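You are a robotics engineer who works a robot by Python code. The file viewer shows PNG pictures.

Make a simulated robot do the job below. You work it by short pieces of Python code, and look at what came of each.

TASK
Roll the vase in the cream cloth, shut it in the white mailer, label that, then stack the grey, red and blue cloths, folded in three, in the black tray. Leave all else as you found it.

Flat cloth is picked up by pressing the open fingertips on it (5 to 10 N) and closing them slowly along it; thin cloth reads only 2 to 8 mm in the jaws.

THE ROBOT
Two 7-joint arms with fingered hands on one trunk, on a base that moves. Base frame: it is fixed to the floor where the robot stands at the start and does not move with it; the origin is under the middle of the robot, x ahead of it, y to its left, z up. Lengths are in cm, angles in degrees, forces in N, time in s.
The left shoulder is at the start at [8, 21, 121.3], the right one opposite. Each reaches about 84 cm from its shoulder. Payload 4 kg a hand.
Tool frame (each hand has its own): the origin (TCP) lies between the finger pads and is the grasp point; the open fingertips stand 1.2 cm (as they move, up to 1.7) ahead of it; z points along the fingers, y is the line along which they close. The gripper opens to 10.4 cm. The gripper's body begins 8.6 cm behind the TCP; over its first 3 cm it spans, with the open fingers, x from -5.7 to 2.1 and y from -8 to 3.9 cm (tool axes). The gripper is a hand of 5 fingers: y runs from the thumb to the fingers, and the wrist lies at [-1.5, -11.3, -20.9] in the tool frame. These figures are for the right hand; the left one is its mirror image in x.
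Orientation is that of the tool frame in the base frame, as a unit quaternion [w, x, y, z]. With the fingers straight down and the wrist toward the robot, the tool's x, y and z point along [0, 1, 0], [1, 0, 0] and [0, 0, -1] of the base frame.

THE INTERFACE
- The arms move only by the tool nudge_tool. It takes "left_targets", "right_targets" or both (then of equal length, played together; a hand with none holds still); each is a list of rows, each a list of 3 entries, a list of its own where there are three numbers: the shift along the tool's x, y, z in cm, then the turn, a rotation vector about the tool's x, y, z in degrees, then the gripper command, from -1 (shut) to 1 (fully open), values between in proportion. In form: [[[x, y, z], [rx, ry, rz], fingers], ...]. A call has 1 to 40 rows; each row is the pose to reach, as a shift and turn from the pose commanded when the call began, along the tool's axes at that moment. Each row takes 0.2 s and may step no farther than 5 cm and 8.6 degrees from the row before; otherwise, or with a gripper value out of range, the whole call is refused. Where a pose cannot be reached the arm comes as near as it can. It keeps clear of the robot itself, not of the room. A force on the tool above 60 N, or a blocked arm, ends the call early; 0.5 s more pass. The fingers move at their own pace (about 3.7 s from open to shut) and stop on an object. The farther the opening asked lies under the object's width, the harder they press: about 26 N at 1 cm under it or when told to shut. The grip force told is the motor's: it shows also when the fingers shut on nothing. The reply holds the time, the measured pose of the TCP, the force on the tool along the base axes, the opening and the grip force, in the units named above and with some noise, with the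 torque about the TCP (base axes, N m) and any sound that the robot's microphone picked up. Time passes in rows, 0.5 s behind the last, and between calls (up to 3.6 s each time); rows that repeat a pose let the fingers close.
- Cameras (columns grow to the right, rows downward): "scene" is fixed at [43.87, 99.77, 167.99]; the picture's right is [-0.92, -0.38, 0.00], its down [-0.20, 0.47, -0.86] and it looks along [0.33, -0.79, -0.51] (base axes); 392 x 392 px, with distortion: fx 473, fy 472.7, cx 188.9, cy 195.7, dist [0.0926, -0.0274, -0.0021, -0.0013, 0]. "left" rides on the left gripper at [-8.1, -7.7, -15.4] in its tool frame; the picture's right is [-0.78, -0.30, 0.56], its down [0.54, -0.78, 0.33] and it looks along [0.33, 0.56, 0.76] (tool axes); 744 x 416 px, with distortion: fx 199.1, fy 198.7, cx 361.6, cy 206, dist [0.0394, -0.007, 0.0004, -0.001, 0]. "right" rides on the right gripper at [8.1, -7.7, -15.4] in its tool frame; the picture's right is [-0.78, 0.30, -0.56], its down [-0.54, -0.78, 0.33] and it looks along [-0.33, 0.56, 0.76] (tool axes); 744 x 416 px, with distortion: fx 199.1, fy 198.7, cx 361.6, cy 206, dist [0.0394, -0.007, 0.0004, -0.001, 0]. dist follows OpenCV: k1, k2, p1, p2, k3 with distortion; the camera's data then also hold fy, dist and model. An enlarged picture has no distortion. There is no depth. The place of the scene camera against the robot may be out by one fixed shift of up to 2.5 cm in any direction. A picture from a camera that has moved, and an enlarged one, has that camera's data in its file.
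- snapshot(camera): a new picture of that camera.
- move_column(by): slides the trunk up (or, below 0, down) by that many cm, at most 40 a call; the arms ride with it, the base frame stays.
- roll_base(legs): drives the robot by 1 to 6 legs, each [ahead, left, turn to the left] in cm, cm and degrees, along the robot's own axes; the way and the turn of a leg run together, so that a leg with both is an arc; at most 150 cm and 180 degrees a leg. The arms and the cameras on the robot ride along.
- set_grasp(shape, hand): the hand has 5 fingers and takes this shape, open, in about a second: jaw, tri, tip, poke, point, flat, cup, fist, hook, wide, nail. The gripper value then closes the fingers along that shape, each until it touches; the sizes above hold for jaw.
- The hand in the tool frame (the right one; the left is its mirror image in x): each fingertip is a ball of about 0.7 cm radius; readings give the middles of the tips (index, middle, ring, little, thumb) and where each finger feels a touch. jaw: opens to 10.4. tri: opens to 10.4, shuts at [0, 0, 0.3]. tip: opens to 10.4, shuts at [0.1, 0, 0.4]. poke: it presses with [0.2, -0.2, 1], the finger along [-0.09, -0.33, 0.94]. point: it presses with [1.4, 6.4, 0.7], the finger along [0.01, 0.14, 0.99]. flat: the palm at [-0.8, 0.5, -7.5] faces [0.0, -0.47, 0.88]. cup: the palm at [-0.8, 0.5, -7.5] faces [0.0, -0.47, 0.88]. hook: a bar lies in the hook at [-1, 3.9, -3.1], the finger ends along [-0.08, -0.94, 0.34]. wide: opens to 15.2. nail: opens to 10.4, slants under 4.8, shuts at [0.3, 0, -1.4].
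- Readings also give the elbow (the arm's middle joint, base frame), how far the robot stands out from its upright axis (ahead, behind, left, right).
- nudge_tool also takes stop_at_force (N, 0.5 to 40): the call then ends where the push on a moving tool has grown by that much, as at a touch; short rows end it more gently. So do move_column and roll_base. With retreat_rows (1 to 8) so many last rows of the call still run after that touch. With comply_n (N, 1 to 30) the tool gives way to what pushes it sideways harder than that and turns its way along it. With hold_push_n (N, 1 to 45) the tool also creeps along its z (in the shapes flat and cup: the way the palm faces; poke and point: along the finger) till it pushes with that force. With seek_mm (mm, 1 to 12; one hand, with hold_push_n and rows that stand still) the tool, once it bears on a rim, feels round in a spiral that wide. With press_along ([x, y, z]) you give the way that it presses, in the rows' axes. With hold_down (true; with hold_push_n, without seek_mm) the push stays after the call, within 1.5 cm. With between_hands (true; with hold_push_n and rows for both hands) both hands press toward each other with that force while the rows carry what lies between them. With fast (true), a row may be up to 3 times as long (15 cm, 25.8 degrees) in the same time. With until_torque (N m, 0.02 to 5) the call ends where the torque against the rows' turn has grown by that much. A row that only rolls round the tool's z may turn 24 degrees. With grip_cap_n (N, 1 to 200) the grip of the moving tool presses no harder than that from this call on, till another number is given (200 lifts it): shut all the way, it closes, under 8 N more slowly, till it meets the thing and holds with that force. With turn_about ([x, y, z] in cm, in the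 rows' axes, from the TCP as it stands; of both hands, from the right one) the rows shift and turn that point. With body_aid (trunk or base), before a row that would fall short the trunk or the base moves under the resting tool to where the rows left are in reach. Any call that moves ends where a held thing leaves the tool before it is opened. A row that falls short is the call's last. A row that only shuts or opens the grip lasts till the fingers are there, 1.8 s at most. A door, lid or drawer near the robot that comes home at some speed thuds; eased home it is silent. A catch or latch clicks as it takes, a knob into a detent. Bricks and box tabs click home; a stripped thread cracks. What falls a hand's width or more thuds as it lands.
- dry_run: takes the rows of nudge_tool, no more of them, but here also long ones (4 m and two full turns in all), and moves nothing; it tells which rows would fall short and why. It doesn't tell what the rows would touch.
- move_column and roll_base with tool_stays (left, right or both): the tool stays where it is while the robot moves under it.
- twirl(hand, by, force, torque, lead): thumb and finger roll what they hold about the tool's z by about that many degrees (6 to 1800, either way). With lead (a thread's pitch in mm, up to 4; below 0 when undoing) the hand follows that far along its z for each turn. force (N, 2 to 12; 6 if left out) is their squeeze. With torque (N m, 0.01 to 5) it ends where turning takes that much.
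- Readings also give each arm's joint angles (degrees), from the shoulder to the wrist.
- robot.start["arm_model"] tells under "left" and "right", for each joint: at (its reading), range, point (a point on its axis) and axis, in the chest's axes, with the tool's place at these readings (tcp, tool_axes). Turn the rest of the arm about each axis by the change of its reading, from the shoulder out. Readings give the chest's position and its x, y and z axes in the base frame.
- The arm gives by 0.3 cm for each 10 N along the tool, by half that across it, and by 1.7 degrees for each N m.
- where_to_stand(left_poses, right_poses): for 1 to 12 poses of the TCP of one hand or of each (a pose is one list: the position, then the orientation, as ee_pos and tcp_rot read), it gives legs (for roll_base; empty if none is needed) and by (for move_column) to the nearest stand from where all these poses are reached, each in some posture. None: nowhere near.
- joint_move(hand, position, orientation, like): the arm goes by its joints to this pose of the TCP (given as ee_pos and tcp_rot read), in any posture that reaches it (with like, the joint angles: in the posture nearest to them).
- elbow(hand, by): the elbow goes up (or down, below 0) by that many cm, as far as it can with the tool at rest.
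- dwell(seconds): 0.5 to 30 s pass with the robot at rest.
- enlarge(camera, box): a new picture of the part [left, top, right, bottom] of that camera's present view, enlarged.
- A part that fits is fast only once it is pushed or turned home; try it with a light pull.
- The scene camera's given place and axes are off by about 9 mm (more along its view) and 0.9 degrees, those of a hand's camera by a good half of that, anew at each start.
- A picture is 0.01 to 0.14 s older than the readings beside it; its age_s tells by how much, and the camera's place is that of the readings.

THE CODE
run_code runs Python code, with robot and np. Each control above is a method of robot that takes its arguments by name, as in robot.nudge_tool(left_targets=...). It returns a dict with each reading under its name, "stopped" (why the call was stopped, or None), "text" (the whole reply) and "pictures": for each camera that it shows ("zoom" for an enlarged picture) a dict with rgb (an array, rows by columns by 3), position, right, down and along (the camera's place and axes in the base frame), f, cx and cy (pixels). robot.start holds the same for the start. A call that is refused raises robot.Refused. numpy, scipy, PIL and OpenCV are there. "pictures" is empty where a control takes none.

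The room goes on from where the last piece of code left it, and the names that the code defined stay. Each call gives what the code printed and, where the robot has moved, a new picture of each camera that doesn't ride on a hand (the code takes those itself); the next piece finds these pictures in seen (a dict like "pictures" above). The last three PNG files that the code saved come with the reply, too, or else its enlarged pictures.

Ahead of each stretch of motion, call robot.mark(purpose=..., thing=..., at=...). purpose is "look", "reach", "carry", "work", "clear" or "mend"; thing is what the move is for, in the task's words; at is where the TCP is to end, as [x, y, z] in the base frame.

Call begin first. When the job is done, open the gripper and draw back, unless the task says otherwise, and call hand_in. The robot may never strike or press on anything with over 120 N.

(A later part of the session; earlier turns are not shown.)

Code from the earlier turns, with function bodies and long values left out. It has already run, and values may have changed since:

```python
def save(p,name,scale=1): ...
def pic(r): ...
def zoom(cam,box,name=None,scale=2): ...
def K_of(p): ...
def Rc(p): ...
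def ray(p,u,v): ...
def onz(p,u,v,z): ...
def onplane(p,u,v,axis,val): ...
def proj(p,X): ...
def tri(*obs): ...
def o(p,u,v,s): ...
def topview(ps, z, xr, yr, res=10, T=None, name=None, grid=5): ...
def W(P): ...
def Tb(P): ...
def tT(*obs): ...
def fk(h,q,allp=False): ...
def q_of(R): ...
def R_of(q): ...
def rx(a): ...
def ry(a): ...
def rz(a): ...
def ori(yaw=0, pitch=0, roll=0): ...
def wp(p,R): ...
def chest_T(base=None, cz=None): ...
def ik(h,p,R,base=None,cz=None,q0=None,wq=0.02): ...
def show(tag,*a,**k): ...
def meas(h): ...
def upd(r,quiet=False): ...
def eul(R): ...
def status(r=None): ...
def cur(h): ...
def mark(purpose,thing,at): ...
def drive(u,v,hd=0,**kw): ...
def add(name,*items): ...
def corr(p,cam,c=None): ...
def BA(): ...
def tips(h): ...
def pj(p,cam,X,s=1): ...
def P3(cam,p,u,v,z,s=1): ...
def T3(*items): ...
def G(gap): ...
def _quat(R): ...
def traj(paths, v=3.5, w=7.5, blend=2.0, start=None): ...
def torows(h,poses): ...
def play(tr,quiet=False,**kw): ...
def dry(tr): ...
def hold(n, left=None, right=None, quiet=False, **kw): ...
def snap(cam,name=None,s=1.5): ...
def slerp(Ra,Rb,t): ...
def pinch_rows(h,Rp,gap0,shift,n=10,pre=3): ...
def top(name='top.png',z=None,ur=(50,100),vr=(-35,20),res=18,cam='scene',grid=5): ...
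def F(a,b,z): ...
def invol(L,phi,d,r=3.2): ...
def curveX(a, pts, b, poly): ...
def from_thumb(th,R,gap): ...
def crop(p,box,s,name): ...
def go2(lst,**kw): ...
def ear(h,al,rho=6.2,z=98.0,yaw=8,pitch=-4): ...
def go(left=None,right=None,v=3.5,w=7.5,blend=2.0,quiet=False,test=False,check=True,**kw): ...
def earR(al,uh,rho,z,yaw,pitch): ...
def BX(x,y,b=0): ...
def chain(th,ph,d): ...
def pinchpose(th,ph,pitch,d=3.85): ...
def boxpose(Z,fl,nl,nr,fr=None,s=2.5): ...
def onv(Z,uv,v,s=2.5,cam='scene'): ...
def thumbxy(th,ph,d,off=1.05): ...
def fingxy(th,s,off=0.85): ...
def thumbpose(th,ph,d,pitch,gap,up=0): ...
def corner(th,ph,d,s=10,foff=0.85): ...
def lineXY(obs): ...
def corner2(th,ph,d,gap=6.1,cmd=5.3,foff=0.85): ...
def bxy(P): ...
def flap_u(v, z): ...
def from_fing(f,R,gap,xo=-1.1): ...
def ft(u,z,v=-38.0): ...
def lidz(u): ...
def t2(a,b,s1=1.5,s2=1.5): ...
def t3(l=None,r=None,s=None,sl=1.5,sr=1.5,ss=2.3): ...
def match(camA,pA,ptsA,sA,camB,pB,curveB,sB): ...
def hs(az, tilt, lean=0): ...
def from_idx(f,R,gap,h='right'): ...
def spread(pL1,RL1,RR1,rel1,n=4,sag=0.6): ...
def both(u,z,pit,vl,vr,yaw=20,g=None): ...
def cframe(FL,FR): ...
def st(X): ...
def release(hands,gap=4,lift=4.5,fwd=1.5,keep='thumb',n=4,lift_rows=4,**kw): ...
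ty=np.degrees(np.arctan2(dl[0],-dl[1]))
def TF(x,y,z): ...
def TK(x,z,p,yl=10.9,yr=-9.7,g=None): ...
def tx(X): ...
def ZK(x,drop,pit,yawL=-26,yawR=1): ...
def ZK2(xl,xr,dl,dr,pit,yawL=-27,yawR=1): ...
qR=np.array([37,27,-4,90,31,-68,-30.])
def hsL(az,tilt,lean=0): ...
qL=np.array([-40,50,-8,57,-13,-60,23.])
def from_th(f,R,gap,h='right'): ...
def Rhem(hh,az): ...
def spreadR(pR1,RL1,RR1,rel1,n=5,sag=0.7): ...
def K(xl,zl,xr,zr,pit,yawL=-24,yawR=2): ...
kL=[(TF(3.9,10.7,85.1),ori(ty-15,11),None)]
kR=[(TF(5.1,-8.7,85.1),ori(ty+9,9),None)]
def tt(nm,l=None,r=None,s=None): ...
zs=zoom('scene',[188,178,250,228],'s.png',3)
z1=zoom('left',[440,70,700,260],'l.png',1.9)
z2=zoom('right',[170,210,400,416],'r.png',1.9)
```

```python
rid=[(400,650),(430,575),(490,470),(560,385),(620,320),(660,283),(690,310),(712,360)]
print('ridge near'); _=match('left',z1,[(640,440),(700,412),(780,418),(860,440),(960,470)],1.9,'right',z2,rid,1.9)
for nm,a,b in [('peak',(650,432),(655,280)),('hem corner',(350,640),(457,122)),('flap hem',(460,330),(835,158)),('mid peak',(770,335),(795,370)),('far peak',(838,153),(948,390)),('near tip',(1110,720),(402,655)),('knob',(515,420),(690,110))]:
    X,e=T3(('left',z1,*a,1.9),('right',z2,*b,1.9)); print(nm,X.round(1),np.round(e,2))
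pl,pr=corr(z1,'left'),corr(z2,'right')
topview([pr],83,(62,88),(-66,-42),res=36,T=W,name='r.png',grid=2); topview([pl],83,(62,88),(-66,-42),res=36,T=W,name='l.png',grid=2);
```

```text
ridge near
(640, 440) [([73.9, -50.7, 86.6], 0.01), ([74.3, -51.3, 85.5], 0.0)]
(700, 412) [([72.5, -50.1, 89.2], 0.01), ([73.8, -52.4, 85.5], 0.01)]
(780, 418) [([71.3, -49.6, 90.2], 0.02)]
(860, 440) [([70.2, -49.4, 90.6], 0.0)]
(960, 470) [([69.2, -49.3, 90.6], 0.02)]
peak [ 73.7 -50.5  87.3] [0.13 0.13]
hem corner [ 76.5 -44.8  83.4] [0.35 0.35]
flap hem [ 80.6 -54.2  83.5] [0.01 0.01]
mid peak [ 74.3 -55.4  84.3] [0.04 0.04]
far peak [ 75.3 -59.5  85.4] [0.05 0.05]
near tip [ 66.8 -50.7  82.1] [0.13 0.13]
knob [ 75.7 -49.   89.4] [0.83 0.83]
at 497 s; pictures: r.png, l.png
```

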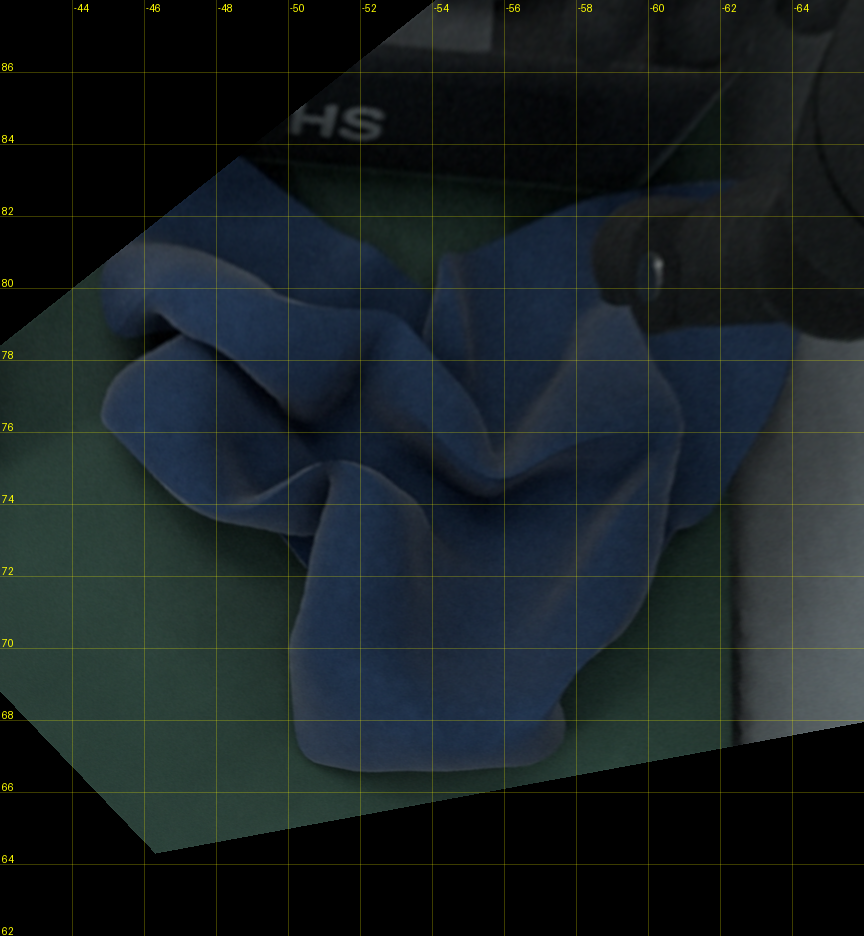

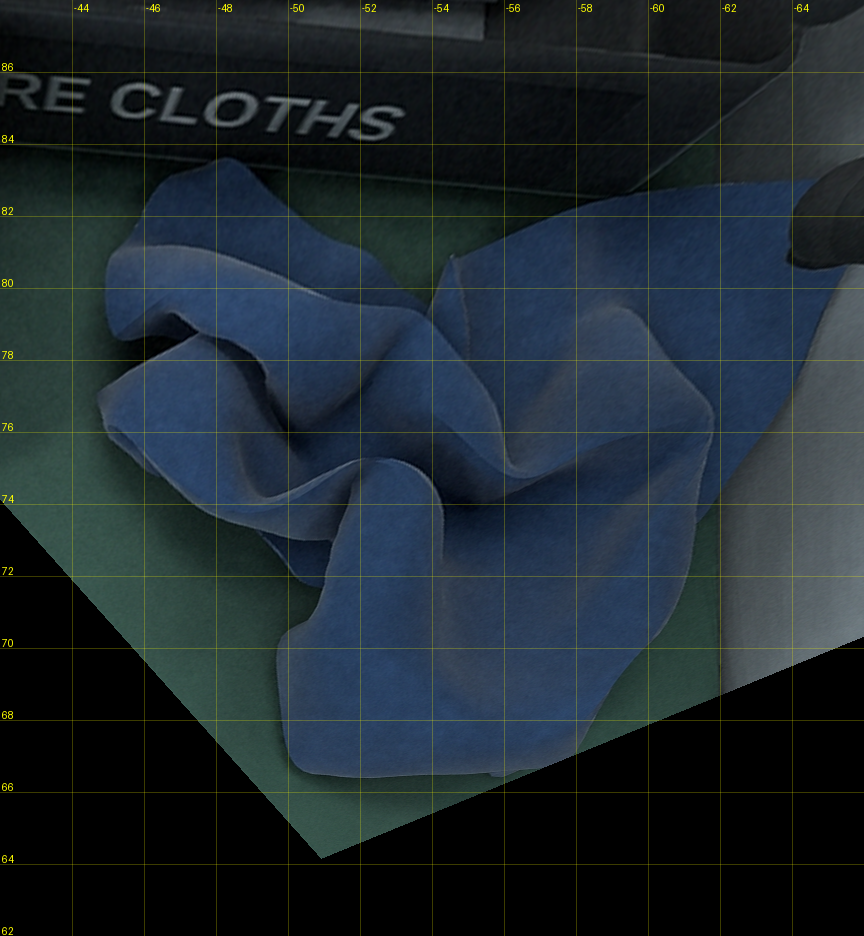

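```python
Rp=ori(-68,3); RL1=hsL(-75,25)
show('R','right',(72,-51.8,82.4),Rp,q0=qR); show('L','left',(76,-1,99),RL1,q0=qL); show('hang','right',(76,-15,118),ori(-20,30),q0=qR)
RL0=cur('left')[1]; RR0=cur('right')[1]
mark('reach','blue cloth',(72,-51.8,82.4))
r=go(left=[((78,-20,96),slerp(RL0,RL1,.4),G(3)),((76.5,-6,98.5),slerp(RL0,RL1,.85),G(3.4)),((76,-1,99),RL1,G(3.4))],
     right=[((76,-54,92),slerp(RR0,Rp,.4),G(3.5)),((72.2,-51.9,88),Rp,G(4.8)),((72,-51.8,82.4),Rp,G(4.8))],v=[4,4,1.6],w=8)
print(tips('right').round(1))
z2=zoom('right',[240,190,440,340],'r.png',1.6)
zs=zoom('scene',[188,178,250,228],'s.png',2.4)
```

```text
R [ 16.  24. -13.  81. -30. -86.  61.] err 0.0 0.0 elb [ 37.5 -39.4  93.2] wr [ 66.  -40.8 102.7]
L [ -8.  20.  30.  97.  48. -72.  19.] err 0.0 0.0 elb [35.8  3.8 92.6] wr [ 60.   15.  106.5]
hang [ -22.   63.  -29.   88.  -33. -109.   43.] err 0.0 0.0 elb [ 52.1 -27.1 106.5] wr [ 56.4  -9.5 130.4]
  > left joints allow a turn about the tool's z of: [170.0, -160.0]
  > right joints allow a turn about the tool's z of: [110.0, -200.0]
L [76.01 -0.99 98.93] ypr [ 15.3  -0.4 -64.9] F [1.2 0.4 1.8] gap 3.25 gf 0.1 q [ -4  19  24  97  49 -71  20] elb [35.  5. 92.]
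R [ 72.06 -51.86  82.38] ypr [-67.7   2.9   0.2] F [0.1 0.3 1.9] gap 4.76 gf 0.1 q [ 11  23  -5  82 -32 -84  59] elb [ 37. -38.  93.]
t 500.9 base [ 19.54 -14.95] 0.2 cz 121.44
[[ 73.8 -54.6  82.2]
 [ 72.1 -55.2  82.2]
 [ 70.6 -55.8  82.6]
 [ 69.4 -56.5  83.7]
 [ 70.8 -48.9  82. ]]
at 501 s; pictures: scene, r.png, s.png
```

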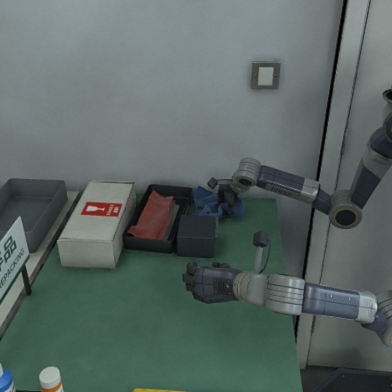

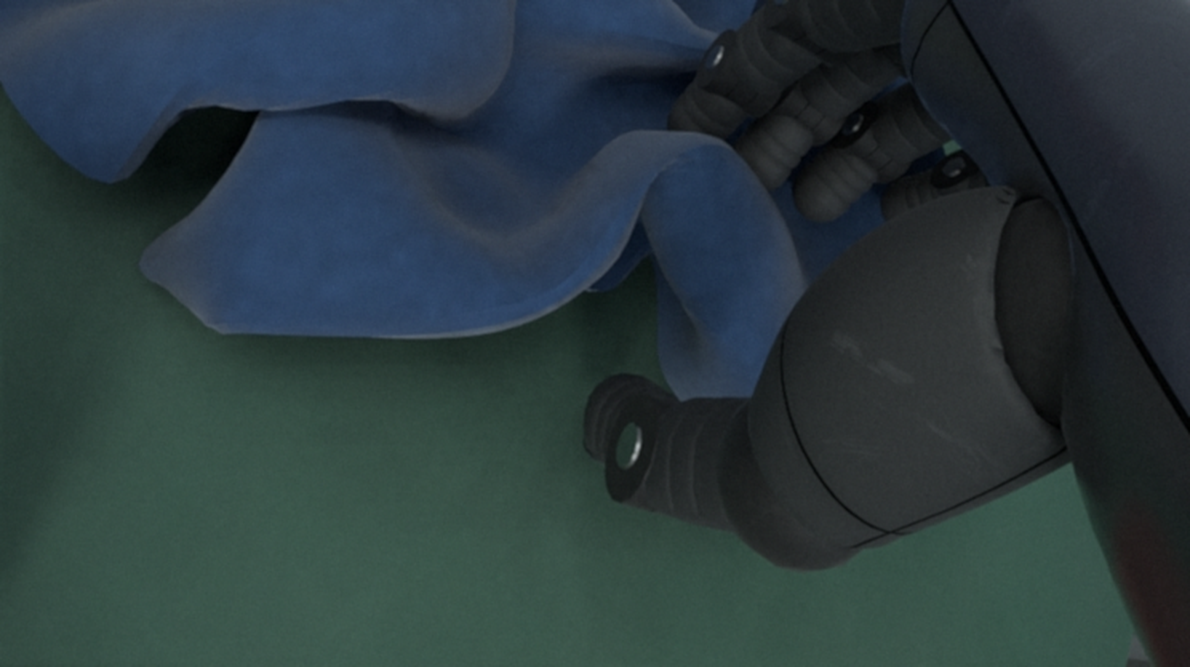

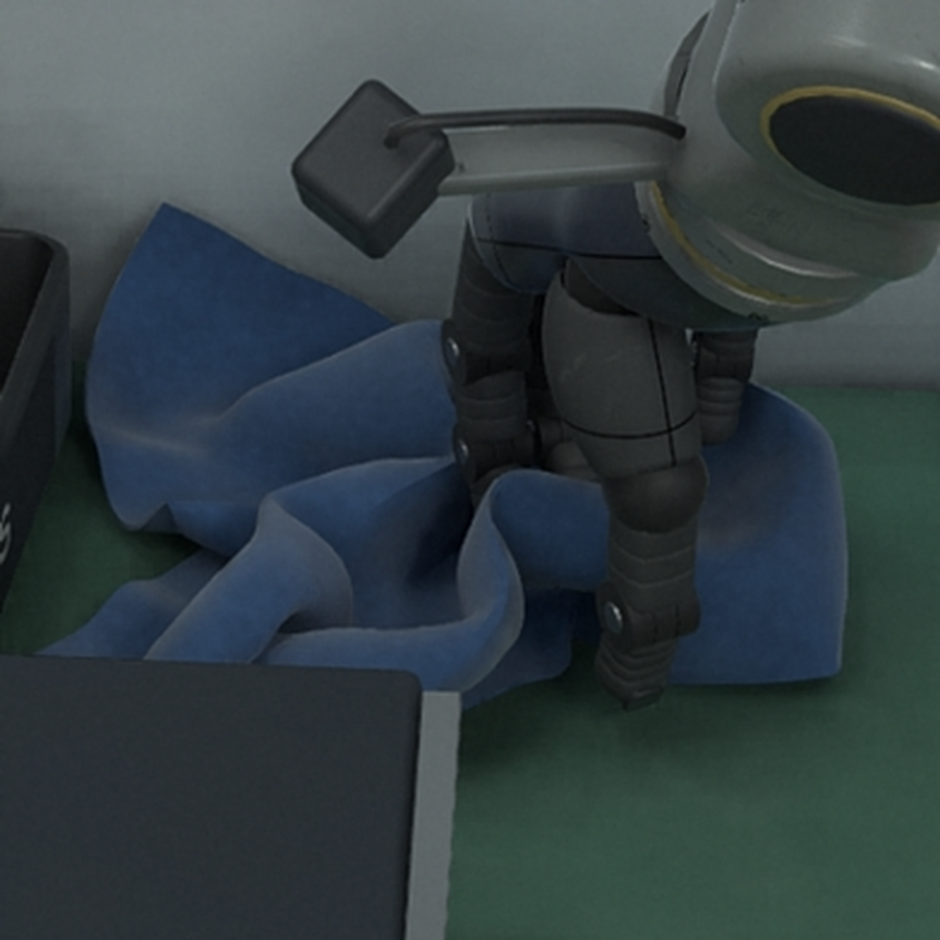

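```python
rows=pinch_rows('right',Rp,4.8,Rp[:,1]*0.4,n=9,pre=0); rows=[(p,R,g) for p,R,g in rows]+[(rows[-1][0],Rp,-1)]
r=play({'right':rows})
z2=zoom('right',[240,190,440,340],'r0.png',1.2)
mark('carry','blue cloth',(76,-16,117))
r=go(right=[((71.5,-50.5,95),ori(-58,10),-1),((71,-44,111),ori(-30,22),-1),((73,-28,117),ori(-5,30),-1),((76,-16,117),ori(10,33),-1)],v=[2.6,3.4,3.4,2.6],w=7.5,blend=2.5)
r=robot.dwell(seconds=1.0); upd(r,quiet=True)
```

```text
> right joints allow a turn about the tool's z of: [110.0, -200.0]
L [76.02 -1.   98.98] ypr [ 15.3  -0.4 -64.9] F [1.2 0.1 1.7] gap 3.25 gf 0.0 q [ -4  19  24  98  49 -71  20] elb [35.  5. 92.]
R [ 72.16 -52.18  82.43] ypr [-67.7   2.9   0.2] F [-0.1  0.1  1.4] gap 0.42 gf 26.7 q [ 12  24  -5  82 -32 -84  58] elb [ 37. -38.  93.]
t 504.6 base [ 19.54 -14.95] 0.2 cz 121.44
  > right joints allow a turn about the tool's z of: [150.0, -200.0]
L [76.01 -0.95 98.97] ypr [ 15.3  -0.4 -64.9] F [1.1 0.2 1.7] gap 3.25 gf 0.1 q [ -4  19  24  98  48 -71  20] elb [35.  5. 92.]
R [ 76.02 -15.99 117.03] ypr [ 9.9 32.9  0.2] F [ 0.6  0.2 -0.3] gap 0.31 gf 26.1 q [-11  51 -20 108  -8 -90  20] elb [ 50. -32. 101.]
t 510.1 base [ 19.54 -14.95] 0.2 cz 121.37
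at 511 s; pictures: scene, r0.png
```

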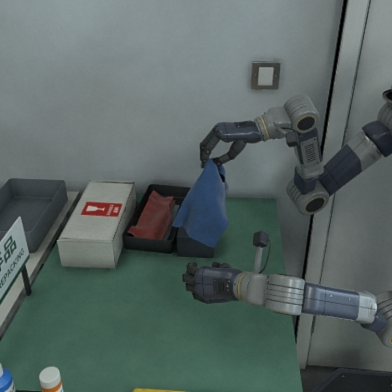

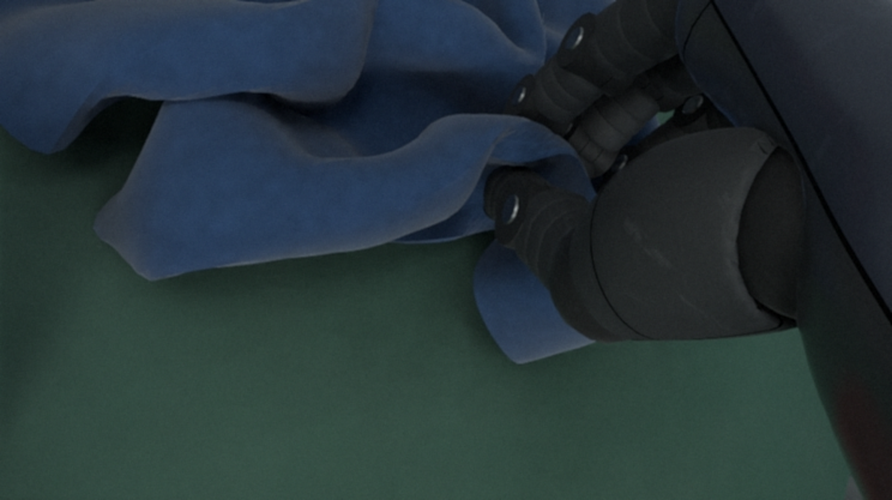

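```python
zs=zoom('scene',[170,155,260,275],'s.png',2.5)
zb=snap('right','r.png',1.5); za=snap('left','l.png',1.5)
```

```text
at 511 s; pictures: s.png, r.png, l.png
```

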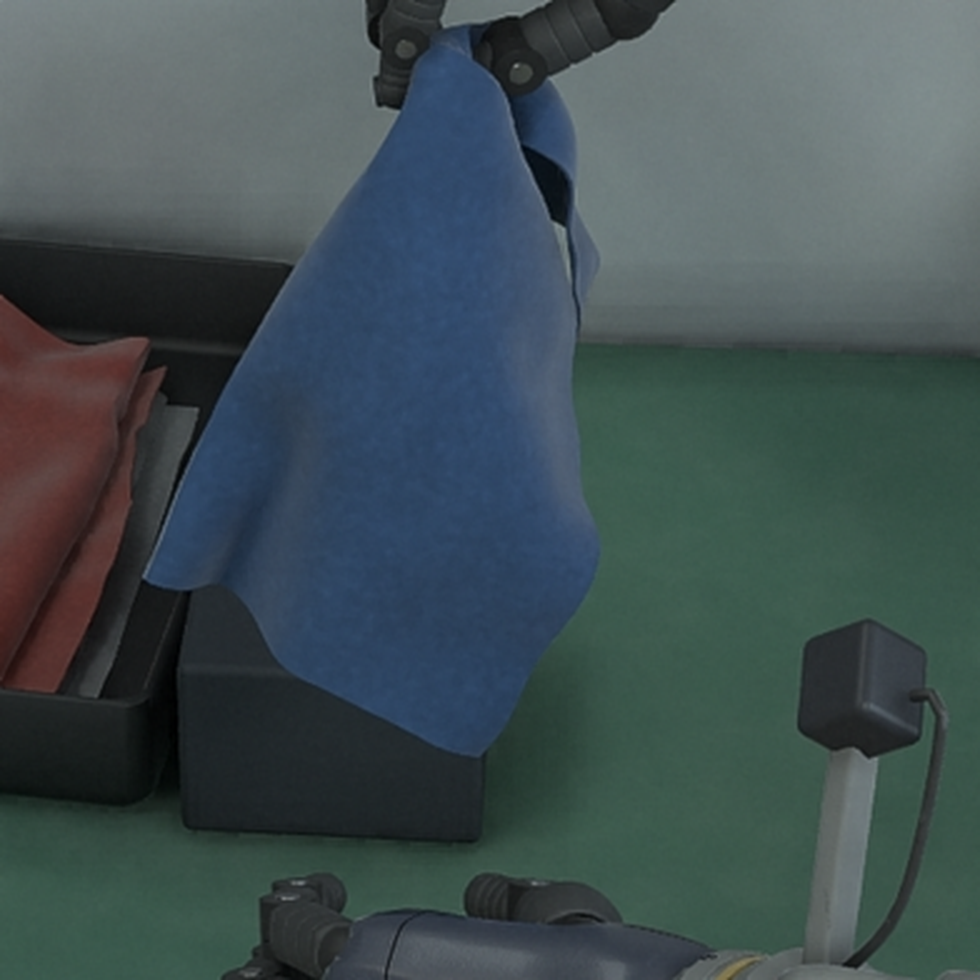

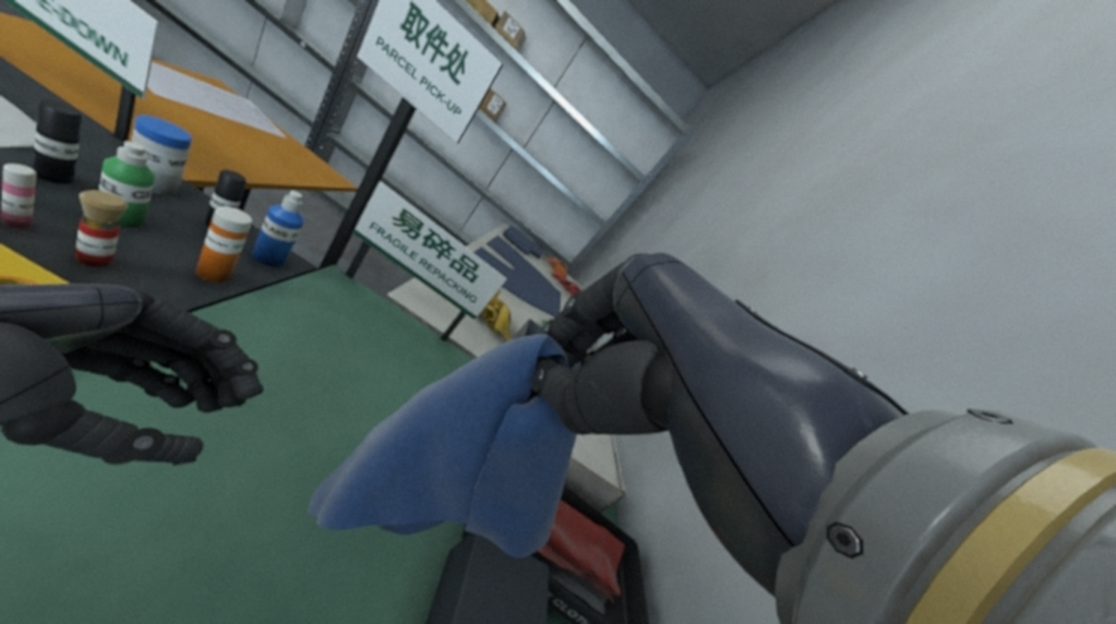

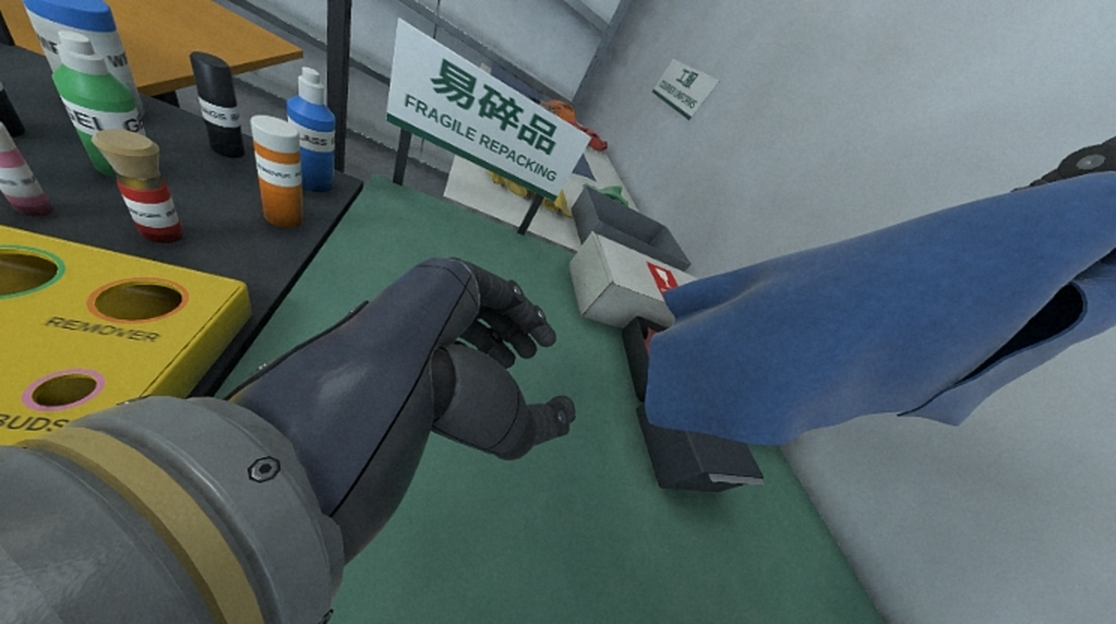

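```python
z2=zoom('right',[190,210,400,390],'r.png',1.9)
z1=zoom('left',[410,130,700,330],'l.png',1.9)
z3=zoom('scene',[168,185,238,255],'s.png',2.8)
```

```text
at 511 s; pictures: r.png, l.png, s.png
```

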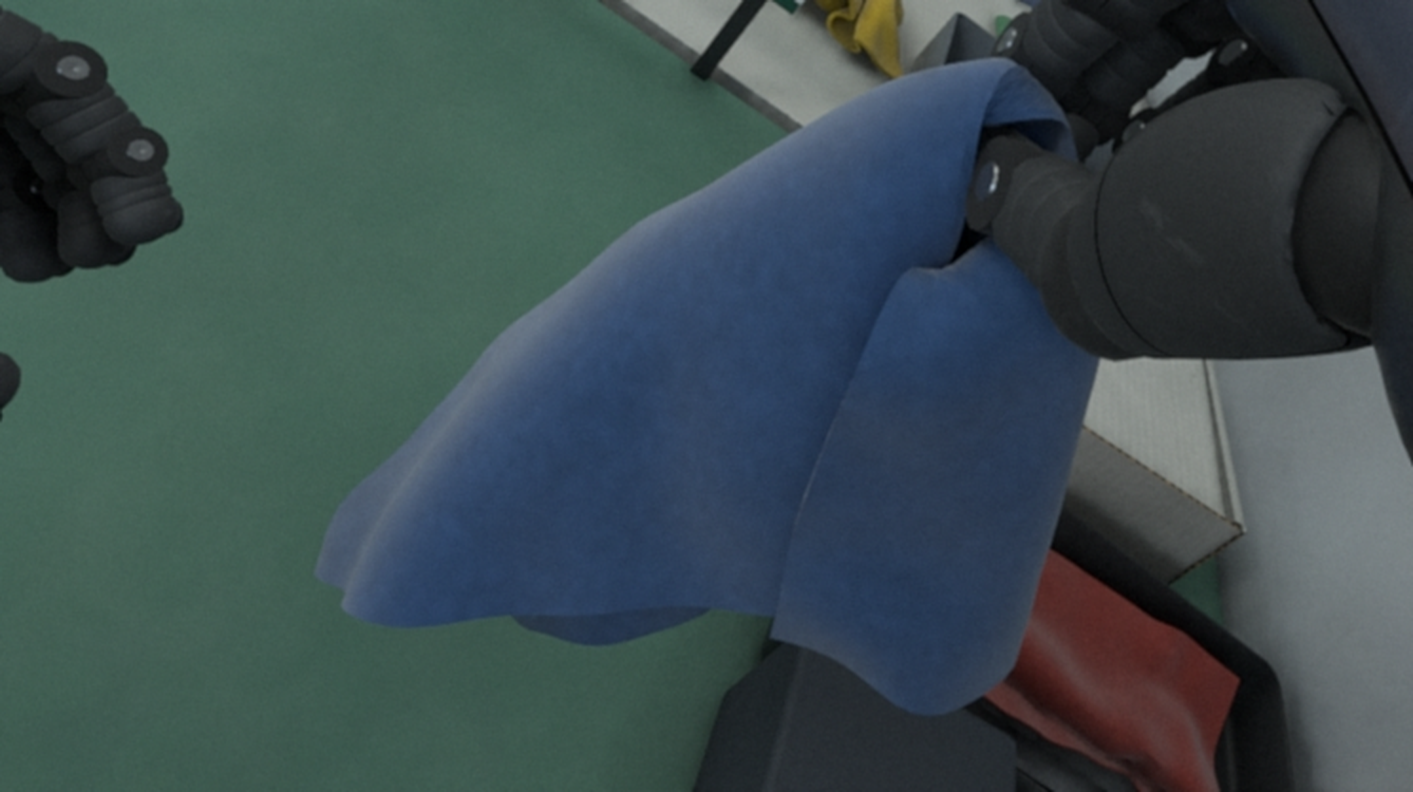

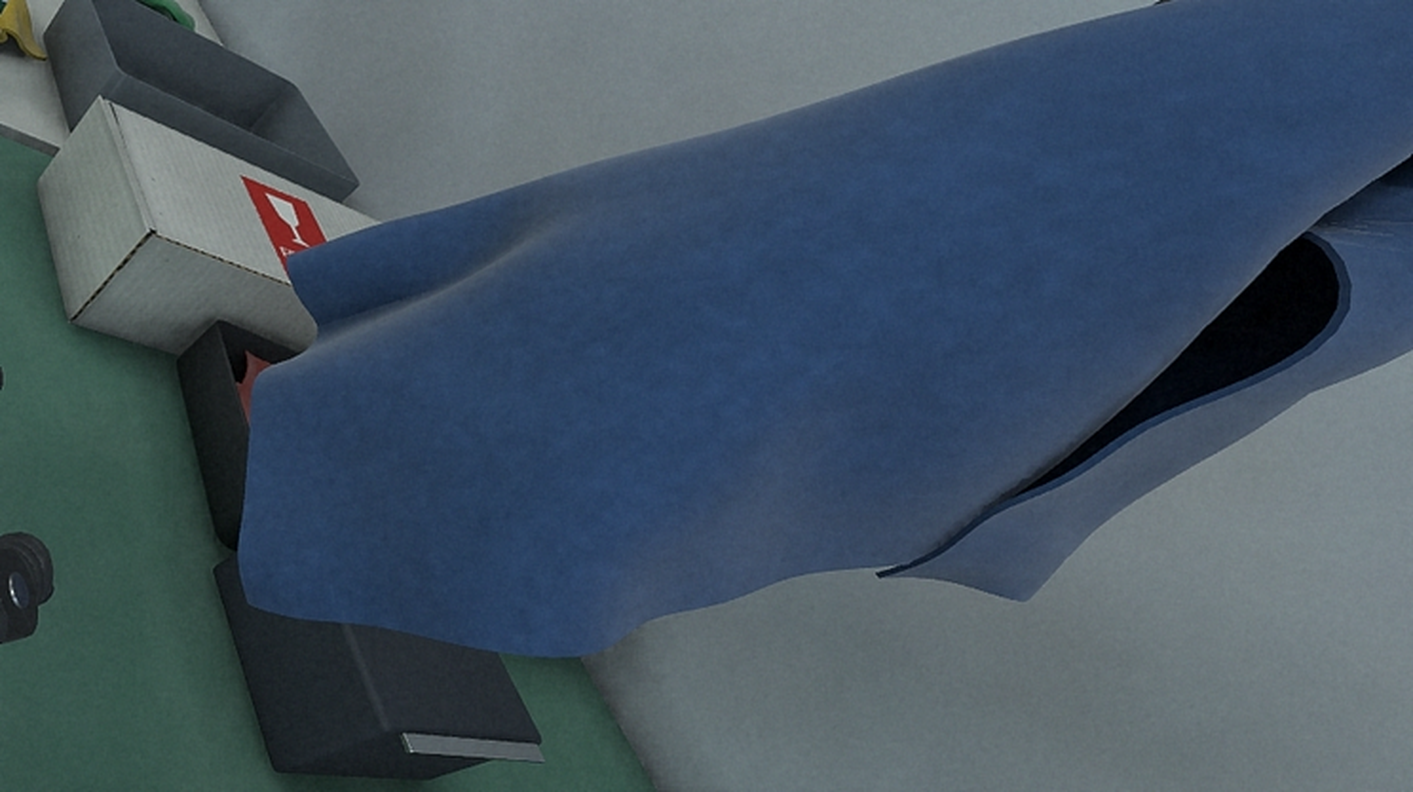

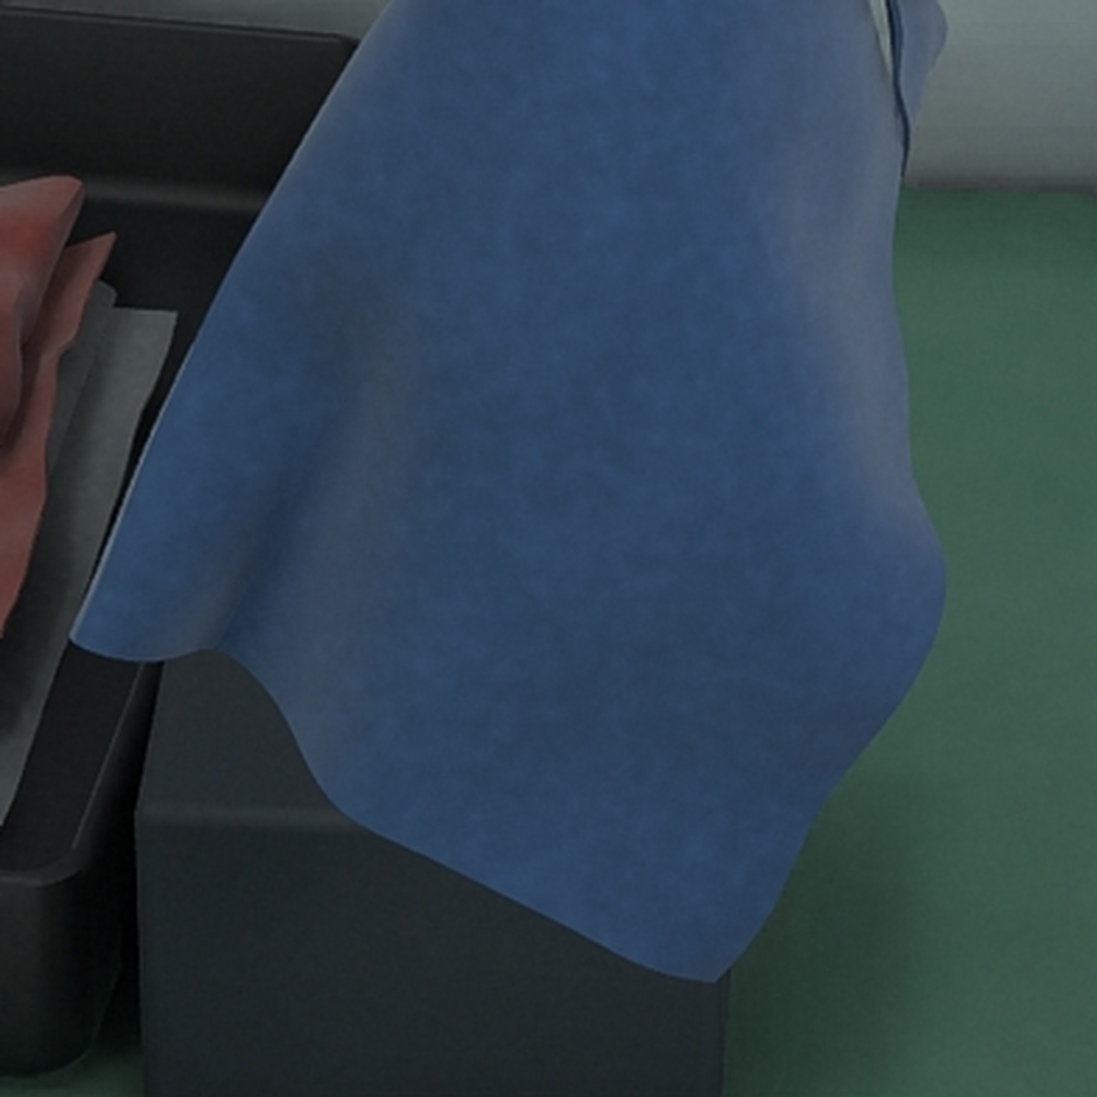

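```python
X,e=T3(('left',z1,247,603,1.9),('scene',z3,715,980,2.8)); print('corner l/s',X.round(2),e)
print(pj(z2,'right',[X],1.9))
X3,e=T3(('left',z1,247,603,1.9),('scene',z3,715,980,2.8),('right',z2,315,572,1.9)); print('corner 3',X3.round(2),e)
X,e=T3(('left',z1,877,574,1.9),('scene',z3,902,177,2.8),('right',z2,770,637,1.9)); print('E',X.round(2),e)
hemS=[(715,980),(750,945),(785,890),(825,805),(870,740),(920,675),(945,600),(935,530),(912,470)]
print('near hem l/s'); _=match('left',z1,[(290,615),(340,623),(400,633),(480,651),(560,658)],1.9,'scene',z3,hemS,2.8)
hemR=[(315,572),(330,585),(345,592),(342,605),(360,620),(400,627),(460,622),(520,615),(620,612),(700,608)]
print('near hem l/r'); _=match('left',z1,[(290,615),(340,623),(400,633),(480,651),(560,658),(640,625)],1.9,'right',z2,hemR,1.9)
hemS2=[(715,980),(660,970),(600,942),(500,890),(400,840),(340,805),(300,745)]
print('far hem l/s'); _=match('left',z1,[(240,570),(240,530),(245,470),(252,400),(265,370)],1.9,'scene',z3,hemS2,2.8)
```

```text
corner l/s [74.33 -9.75 98.06] [0.11, 0.11]
[[315.01 550.35]]
corner 3 [ 74.31 -10.06  97.76] [0.22, 0.06, 0.2]
E [ 71.94 -17.86 107.84] [0.22, 0.12, 0.18]
near hem l/s
(290, 615) [([73.4, -9.4, 99.7], 0.02)]
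(340, 623) [([72.9, -10.0, 100.6], 0.01)]
(400, 633) [([72.3, -10.3, 101.8], 0.0)]
(480, 651) [([71.4, -10.5, 103.2], 0.01)]
(560, 658) [([71.0, -11.4, 104.2], 0.01)]
near hem l/r
(290, 615) [([73.6, -10.1, 99.1], 0.23), ([75.2, -13.7, 96.3], 0.01)]
(340, 623) [([72.9, -10.1, 100.4], 0.17), ([73.2, -10.9, 99.9], 0.26), ([74.2, -13.4, 98.1], 0.0)]
(400, 633) [([72.2, -10.1, 101.8], 0.1), ([72.4, -10.9, 101.4], 0.18), ([73.2, -13.0, 100.0], 0.01)]
(480, 651) [([71.4, -10.5, 103.2], 0.0), ([71.5, -10.8, 103.0], 0.0), ([72.0, -12.4, 102.1], 0.01)]
(560, 658) [([70.7, -10.3, 104.7], 0.0), ([70.8, -10.8, 104.4], 0.05), ([71.3, -12.4, 103.7], 0.01)]
(640, 625) [([71.8, -14.1, 104.8], 0.0)]
far hem l/s
(240, 570) [([75.6, -10.4, 97.7], 0.0)]
(240, 530) [([76.4, -10.2, 98.4], 0.01)]
(245, 470) [([78.0, -10.2, 99.2], 0.01)]
(252, 400) [([79.9, -10.4, 100.2], 0.01)]
(265, 370) [([80.6, -10.6, 101.0], 0.01)]
at 511 s; pictures: none, as the robot has not moved
```

```python
RLg=hsL(-27,-17)
pin=np.array([74.5,-10.15,100.3]); tcp=pin-RLg[:,2]*0.35
show('L grasp','left',tcp,RLg,q0=np.array([-37,2,16,108,-38,-32,104.]))
mark('reach','blue cloth',tcp)
r=go(left=[((70.5,-4.5,98.7),slerp(RL1,RLg,0.75),G(3.3)),((70.0,-9.2,98.9),RLg,G(3.2)),(tcp,RLg,G(3.0))],v=[3,2.4,1.5],w=7.5,blend=1.6)
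print(tips('left').round(1))
z2=zoom('right',[100,230,340,416],'r.png',1.6)
z1=zoom('left',[300,170,480,330],'l.png',1.6)
z3=zoom('scene',[180,205,250,275],'s.png',2.2)
```

```text
L grasp [-104.   12.   79.  100.  -89.  -32.  169.] err 3.21 11.1 elb [24.3  1.1 91.9] wr [ 51.2  -9.6 100. ]
  > left joints allow a turn about the tool's z of: [260.0, -60.0]
L [ 74.21  -9.98 100.18] ypr [-117.1 -179.7  -73. ] F [2.4 0.3 0.4] gap 3.05 gf 0.1 q [-10   3 -28  86  73  50  24] elb [28.  7. 91.]
R [ 76.   -15.98 117.  ] ypr [ 9.9 32.9  0.2] F [-0.   0.3 -0.1] gap 0.31 gf 26.0 q [-11  51 -20 107  -8 -90  20] elb [ 50. -32. 101.]
t 514.4 base [ 19.54 -14.96] 0.2 cz 121.37
[[ 75.4  -8.1 100.8]
 [ 75.8  -8.4  99.2]
 [ 76.   -8.3  97.7]
 [ 75.5  -7.7  95.8]
 [ 73.4 -12.2 100.3]]
at 514 s; pictures: scene, r.png, l.png, s.png
```

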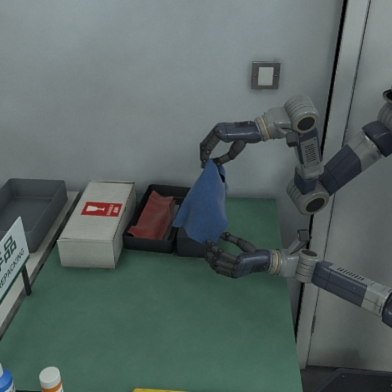

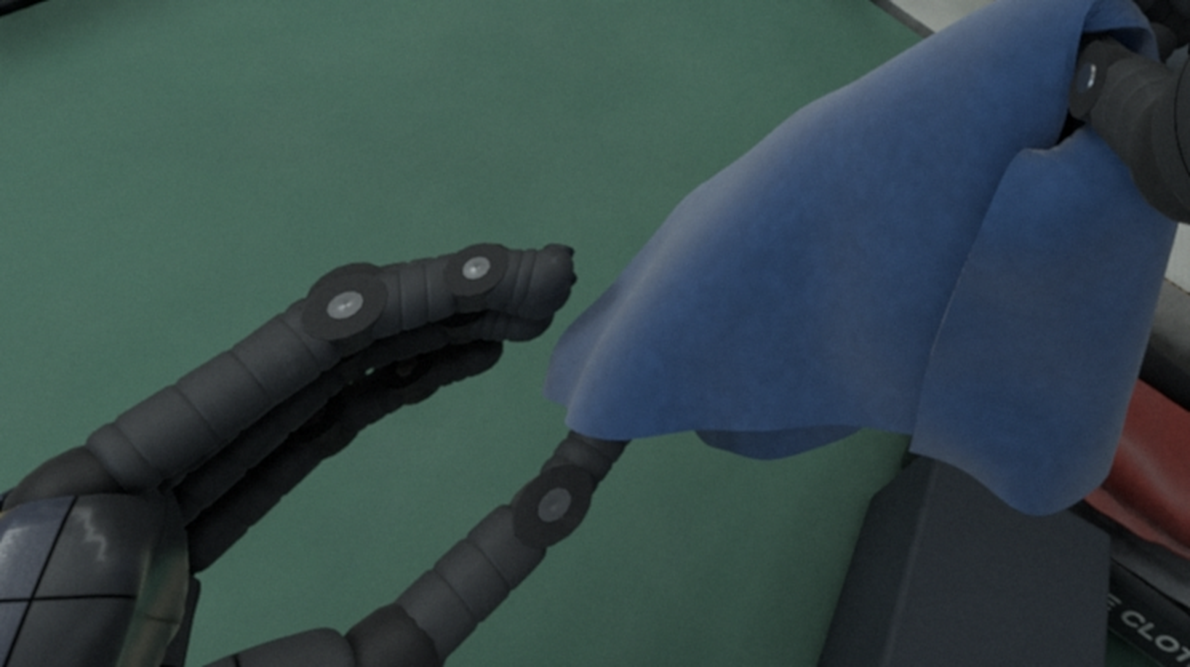

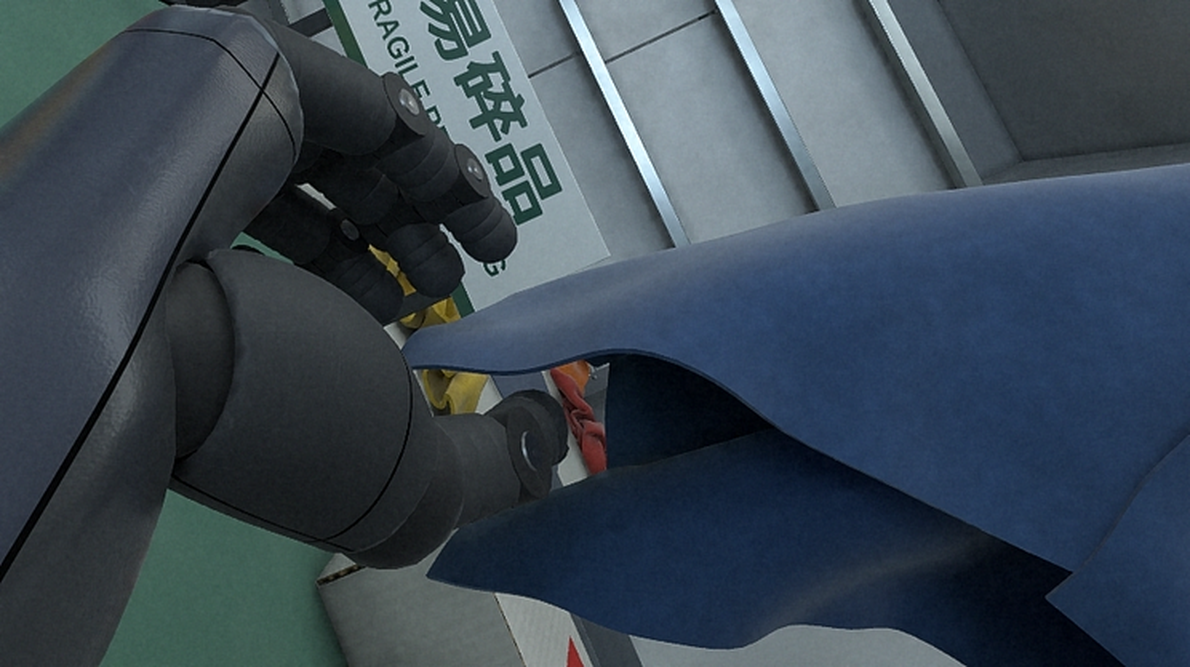

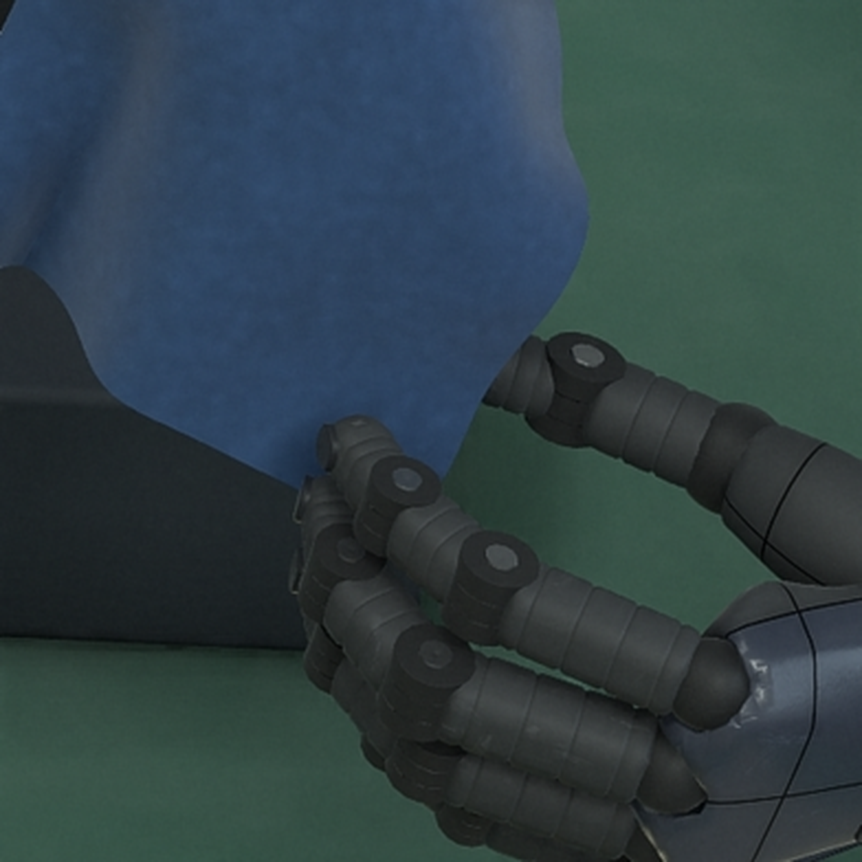

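```python
p,R=cur('left'); p2=p-R[:,1]*0.1
r=play({'left':[(p+(p2-p)*i/5,R,G(3.0*(1-i/5)) if i<5 else -1) for i in range(1,6)]+[(p2,R,-1)]*3})
z1=zoom('left',[300,170,480,330],'l.png',1.4)
RLh=ori(-22,33); RL0=cur('left')[1]; RR0=cur('right')[1]
kL=[((75.5,-7,109),slerp(RL0,RLh,.5),-1),((77,-7.5,118),RLh,-1)]
kR=[((76,-20.5,115),ori(17,30),-1),((76,-22.5,109),ori(22,30),-1)]
print(go(left=kL,right=kR,v=3,w=7.5,test=True))
```

```text
> left joints allow a turn about the tool's z of: [260.0, -60.0]
L [ 74.15 -10.08 100.14] ypr [-117.1 -179.7  -73. ] F [2.6 0.2 0.7] gap 0.45 gf 25.4 q [-10   3 -28  86  73  51  24] elb [28.  7. 91.]
R [ 76.02 -15.99 116.99] ypr [ 9.9 32.9  0.2] F [-0.   0.3 -0.2] gap 0.31 gf 25.8 q [-11  51 -20 107  -8 -90  20] elb [ 50. -32. 101.]
t 517.4 base [ 19.54 -14.95] 0.2 cz 121.37
17 rows: left hand would fall short: row 12, 13, 14, 15, 16, 17 (row 12: the arm would meet the robot's body; short by 1.1 cm and 6.0 degrees; another posture of the arm reaches the last pose; with body_aid the robot looks for a place from which the rows are in reach)
left fingertips at the last pose, as now bent (base frame): [[76.9, 15.7, 118.3], [76.4, 17.1, 118.2], [76.2, 18.7, 118.2], [75.8, 20.2, 119.3], [75.8, 16.1, 118.2]]
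right fingertips at the last pose, as now bent (base frame): [[80.1, 2.5, 109.2], [80.4, 0.9, 109.1], [81.3, -0.6, 109.2], [81.9, -1.9, 110.3], [79.1, 1.7, 109.0]]
{'stopped': None, 'text': "left hand would fall short: row 12, 13, 14, 15, 16, 17 (row 12: the arm would meet the robot's body; short by 1.1 cm and 6.0 degrees; another posture of the arm reaches the last pose; with body_aid the robot looks for a place from which the rows are in reach)\nleft fingertips at the last pose, as now bent (base frame): [[76.9, 15.7, 118.3], [76.4, 17.1, 118.2], [76.2, 18.7, 118.2], [75.8, 20.2, 119.3], [75.8, 16.1, 118.2]]\nright fingertips at the last pose, as now bent (base frame): [[80.1, 2.5, 109.2], [80.4, 0.9, 109.1], [81.3, -0.6, 109.2], [81.9, -1.9, 110.3], [79.1, 1.7, 109.0]]", 'left hand would fall short': "row 12, 13, 14, 15, 16, 17 (row 12: the arm would meet the robot's body; short by 1.1 cm and 6.0 degrees; another posture of the arm reaches the last pose; with body_aid the robot looks for a place from which the rows are in reach)", 'left fingertips at the last pose, as now bent (base frame)': [[76.9, 15.7, 118.3], [76.4, 17.1, 118.2], [76.2, 18.7, 118.2], [75.8, 20.2, 119.3], [75.8, 16.1, 118.2]], 'right fingertips at the last pose, as now bent (base frame)': [[80.1, 2.5, 109.2], [80.4, 0.9, 109.1], [81.3, -0.6, 109.2], [81.9, -1.9, 110.3], [79.1, 1.7, 109.0]], 'pictures': {}}
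at 518 s; pictures: scene, l.png
```

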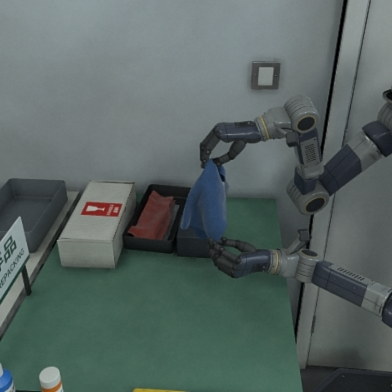

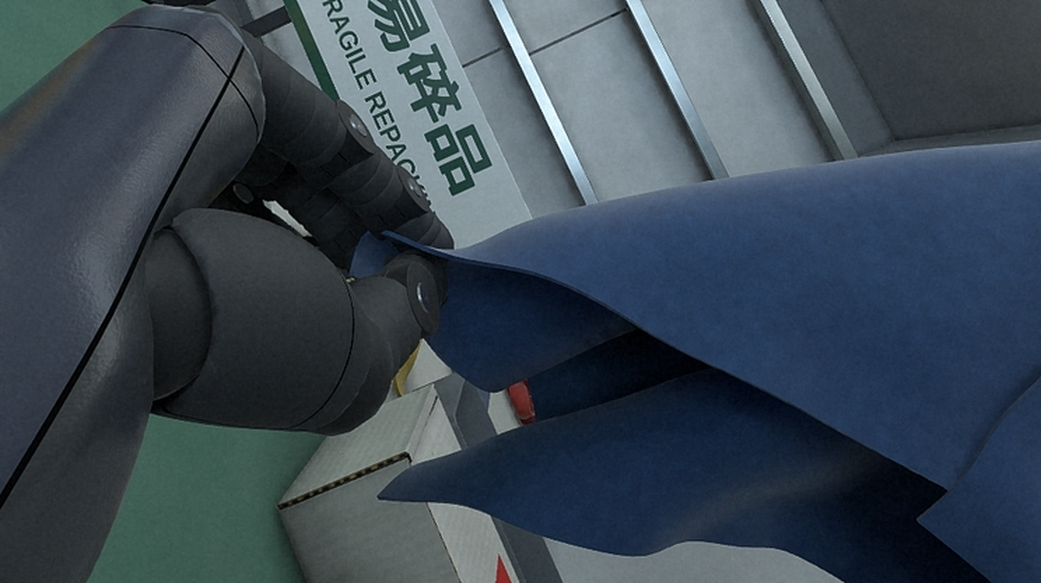

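```python
def dr(**k):
    paths={h:k[h] for h in ('left','right') if h in k}
    tr=traj(paths,k.get('v',3),k.get('w',7.5),k.get('blend',2.0)); N=len(next(iter(tr.values()))); idx=np.unique(np.linspace(0,N-1,min(N,40)).round().astype(int))
    return robot.dry_run(**{h+'_targets':torows(h,[tr[h][i] for i in idx]) for h in tr})['text'].split('\n')[0][:230]
opts={}
for az,tl,z1_ in [(-62,10,104),(-65,15,105),(-60,0,106),(-70,20,104),(-55,5,105)]:
    kL=[((75,-8,z1_),hsL(az,tl),-1),((76,-7,111),slerp(hsL(az,tl),RLh,.55),-1),((77,-7.5,118),RLh,-1)]
    kR=[((76,-18,116.5),ori(13,32),-1),((76,-21,114),ori(18,30),-1),((76,-22.5,109),ori(22,30),-1)]
    opts[(az,tl)]=(kL,kR); print(az,tl,dr(left=kL,right=kR))
```

```text
-62 10 left hand would fall short: row 12, 13, 14, 15, 16, 17, 18, 19, 20 (row 12: the arm would meet the robot's body; short by 1.1 cm and 7.0 degrees; another posture of the arm reaches the last pose; with body_aid the robot looks for 
-65 15 left hand would fall short: row 11, 12, 13, 14, 15, 16, 17, 18, 19, 20 (row 11: the arm would meet the robot's body; short by 0.5 cm and 4.0 degrees; another posture of the arm reaches the last pose; with body_aid the robot looks 
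-60 0 left hand would fall short: row 13, 14, 15, 16, 17, 18, 19, 20 (row 13: the arm would meet the robot's body; short by 0.4 cm and 4.0 degrees; another posture of the arm reaches the last pose; with body_aid the robot looks for a pl
-70 20 left hand would fall short: row 11, 12, 13, 14, 15, 16, 17, 18, 19, 20 (row 11: the arm would meet the robot's body; short by 0.6 cm and 4.0 degrees; another posture of the arm reaches the last pose; with body_aid the robot looks 
-55 5 left hand would fall short: row 11, 12, 13, 14, 15, 16, 17, 18, 19 (row 11: the arm would meet the robot's body; short by 0.3 cm and 3.0 degrees; another posture of the arm reaches the last pose; with body_aid the robot looks for
at 519 s; pictures: scene
```

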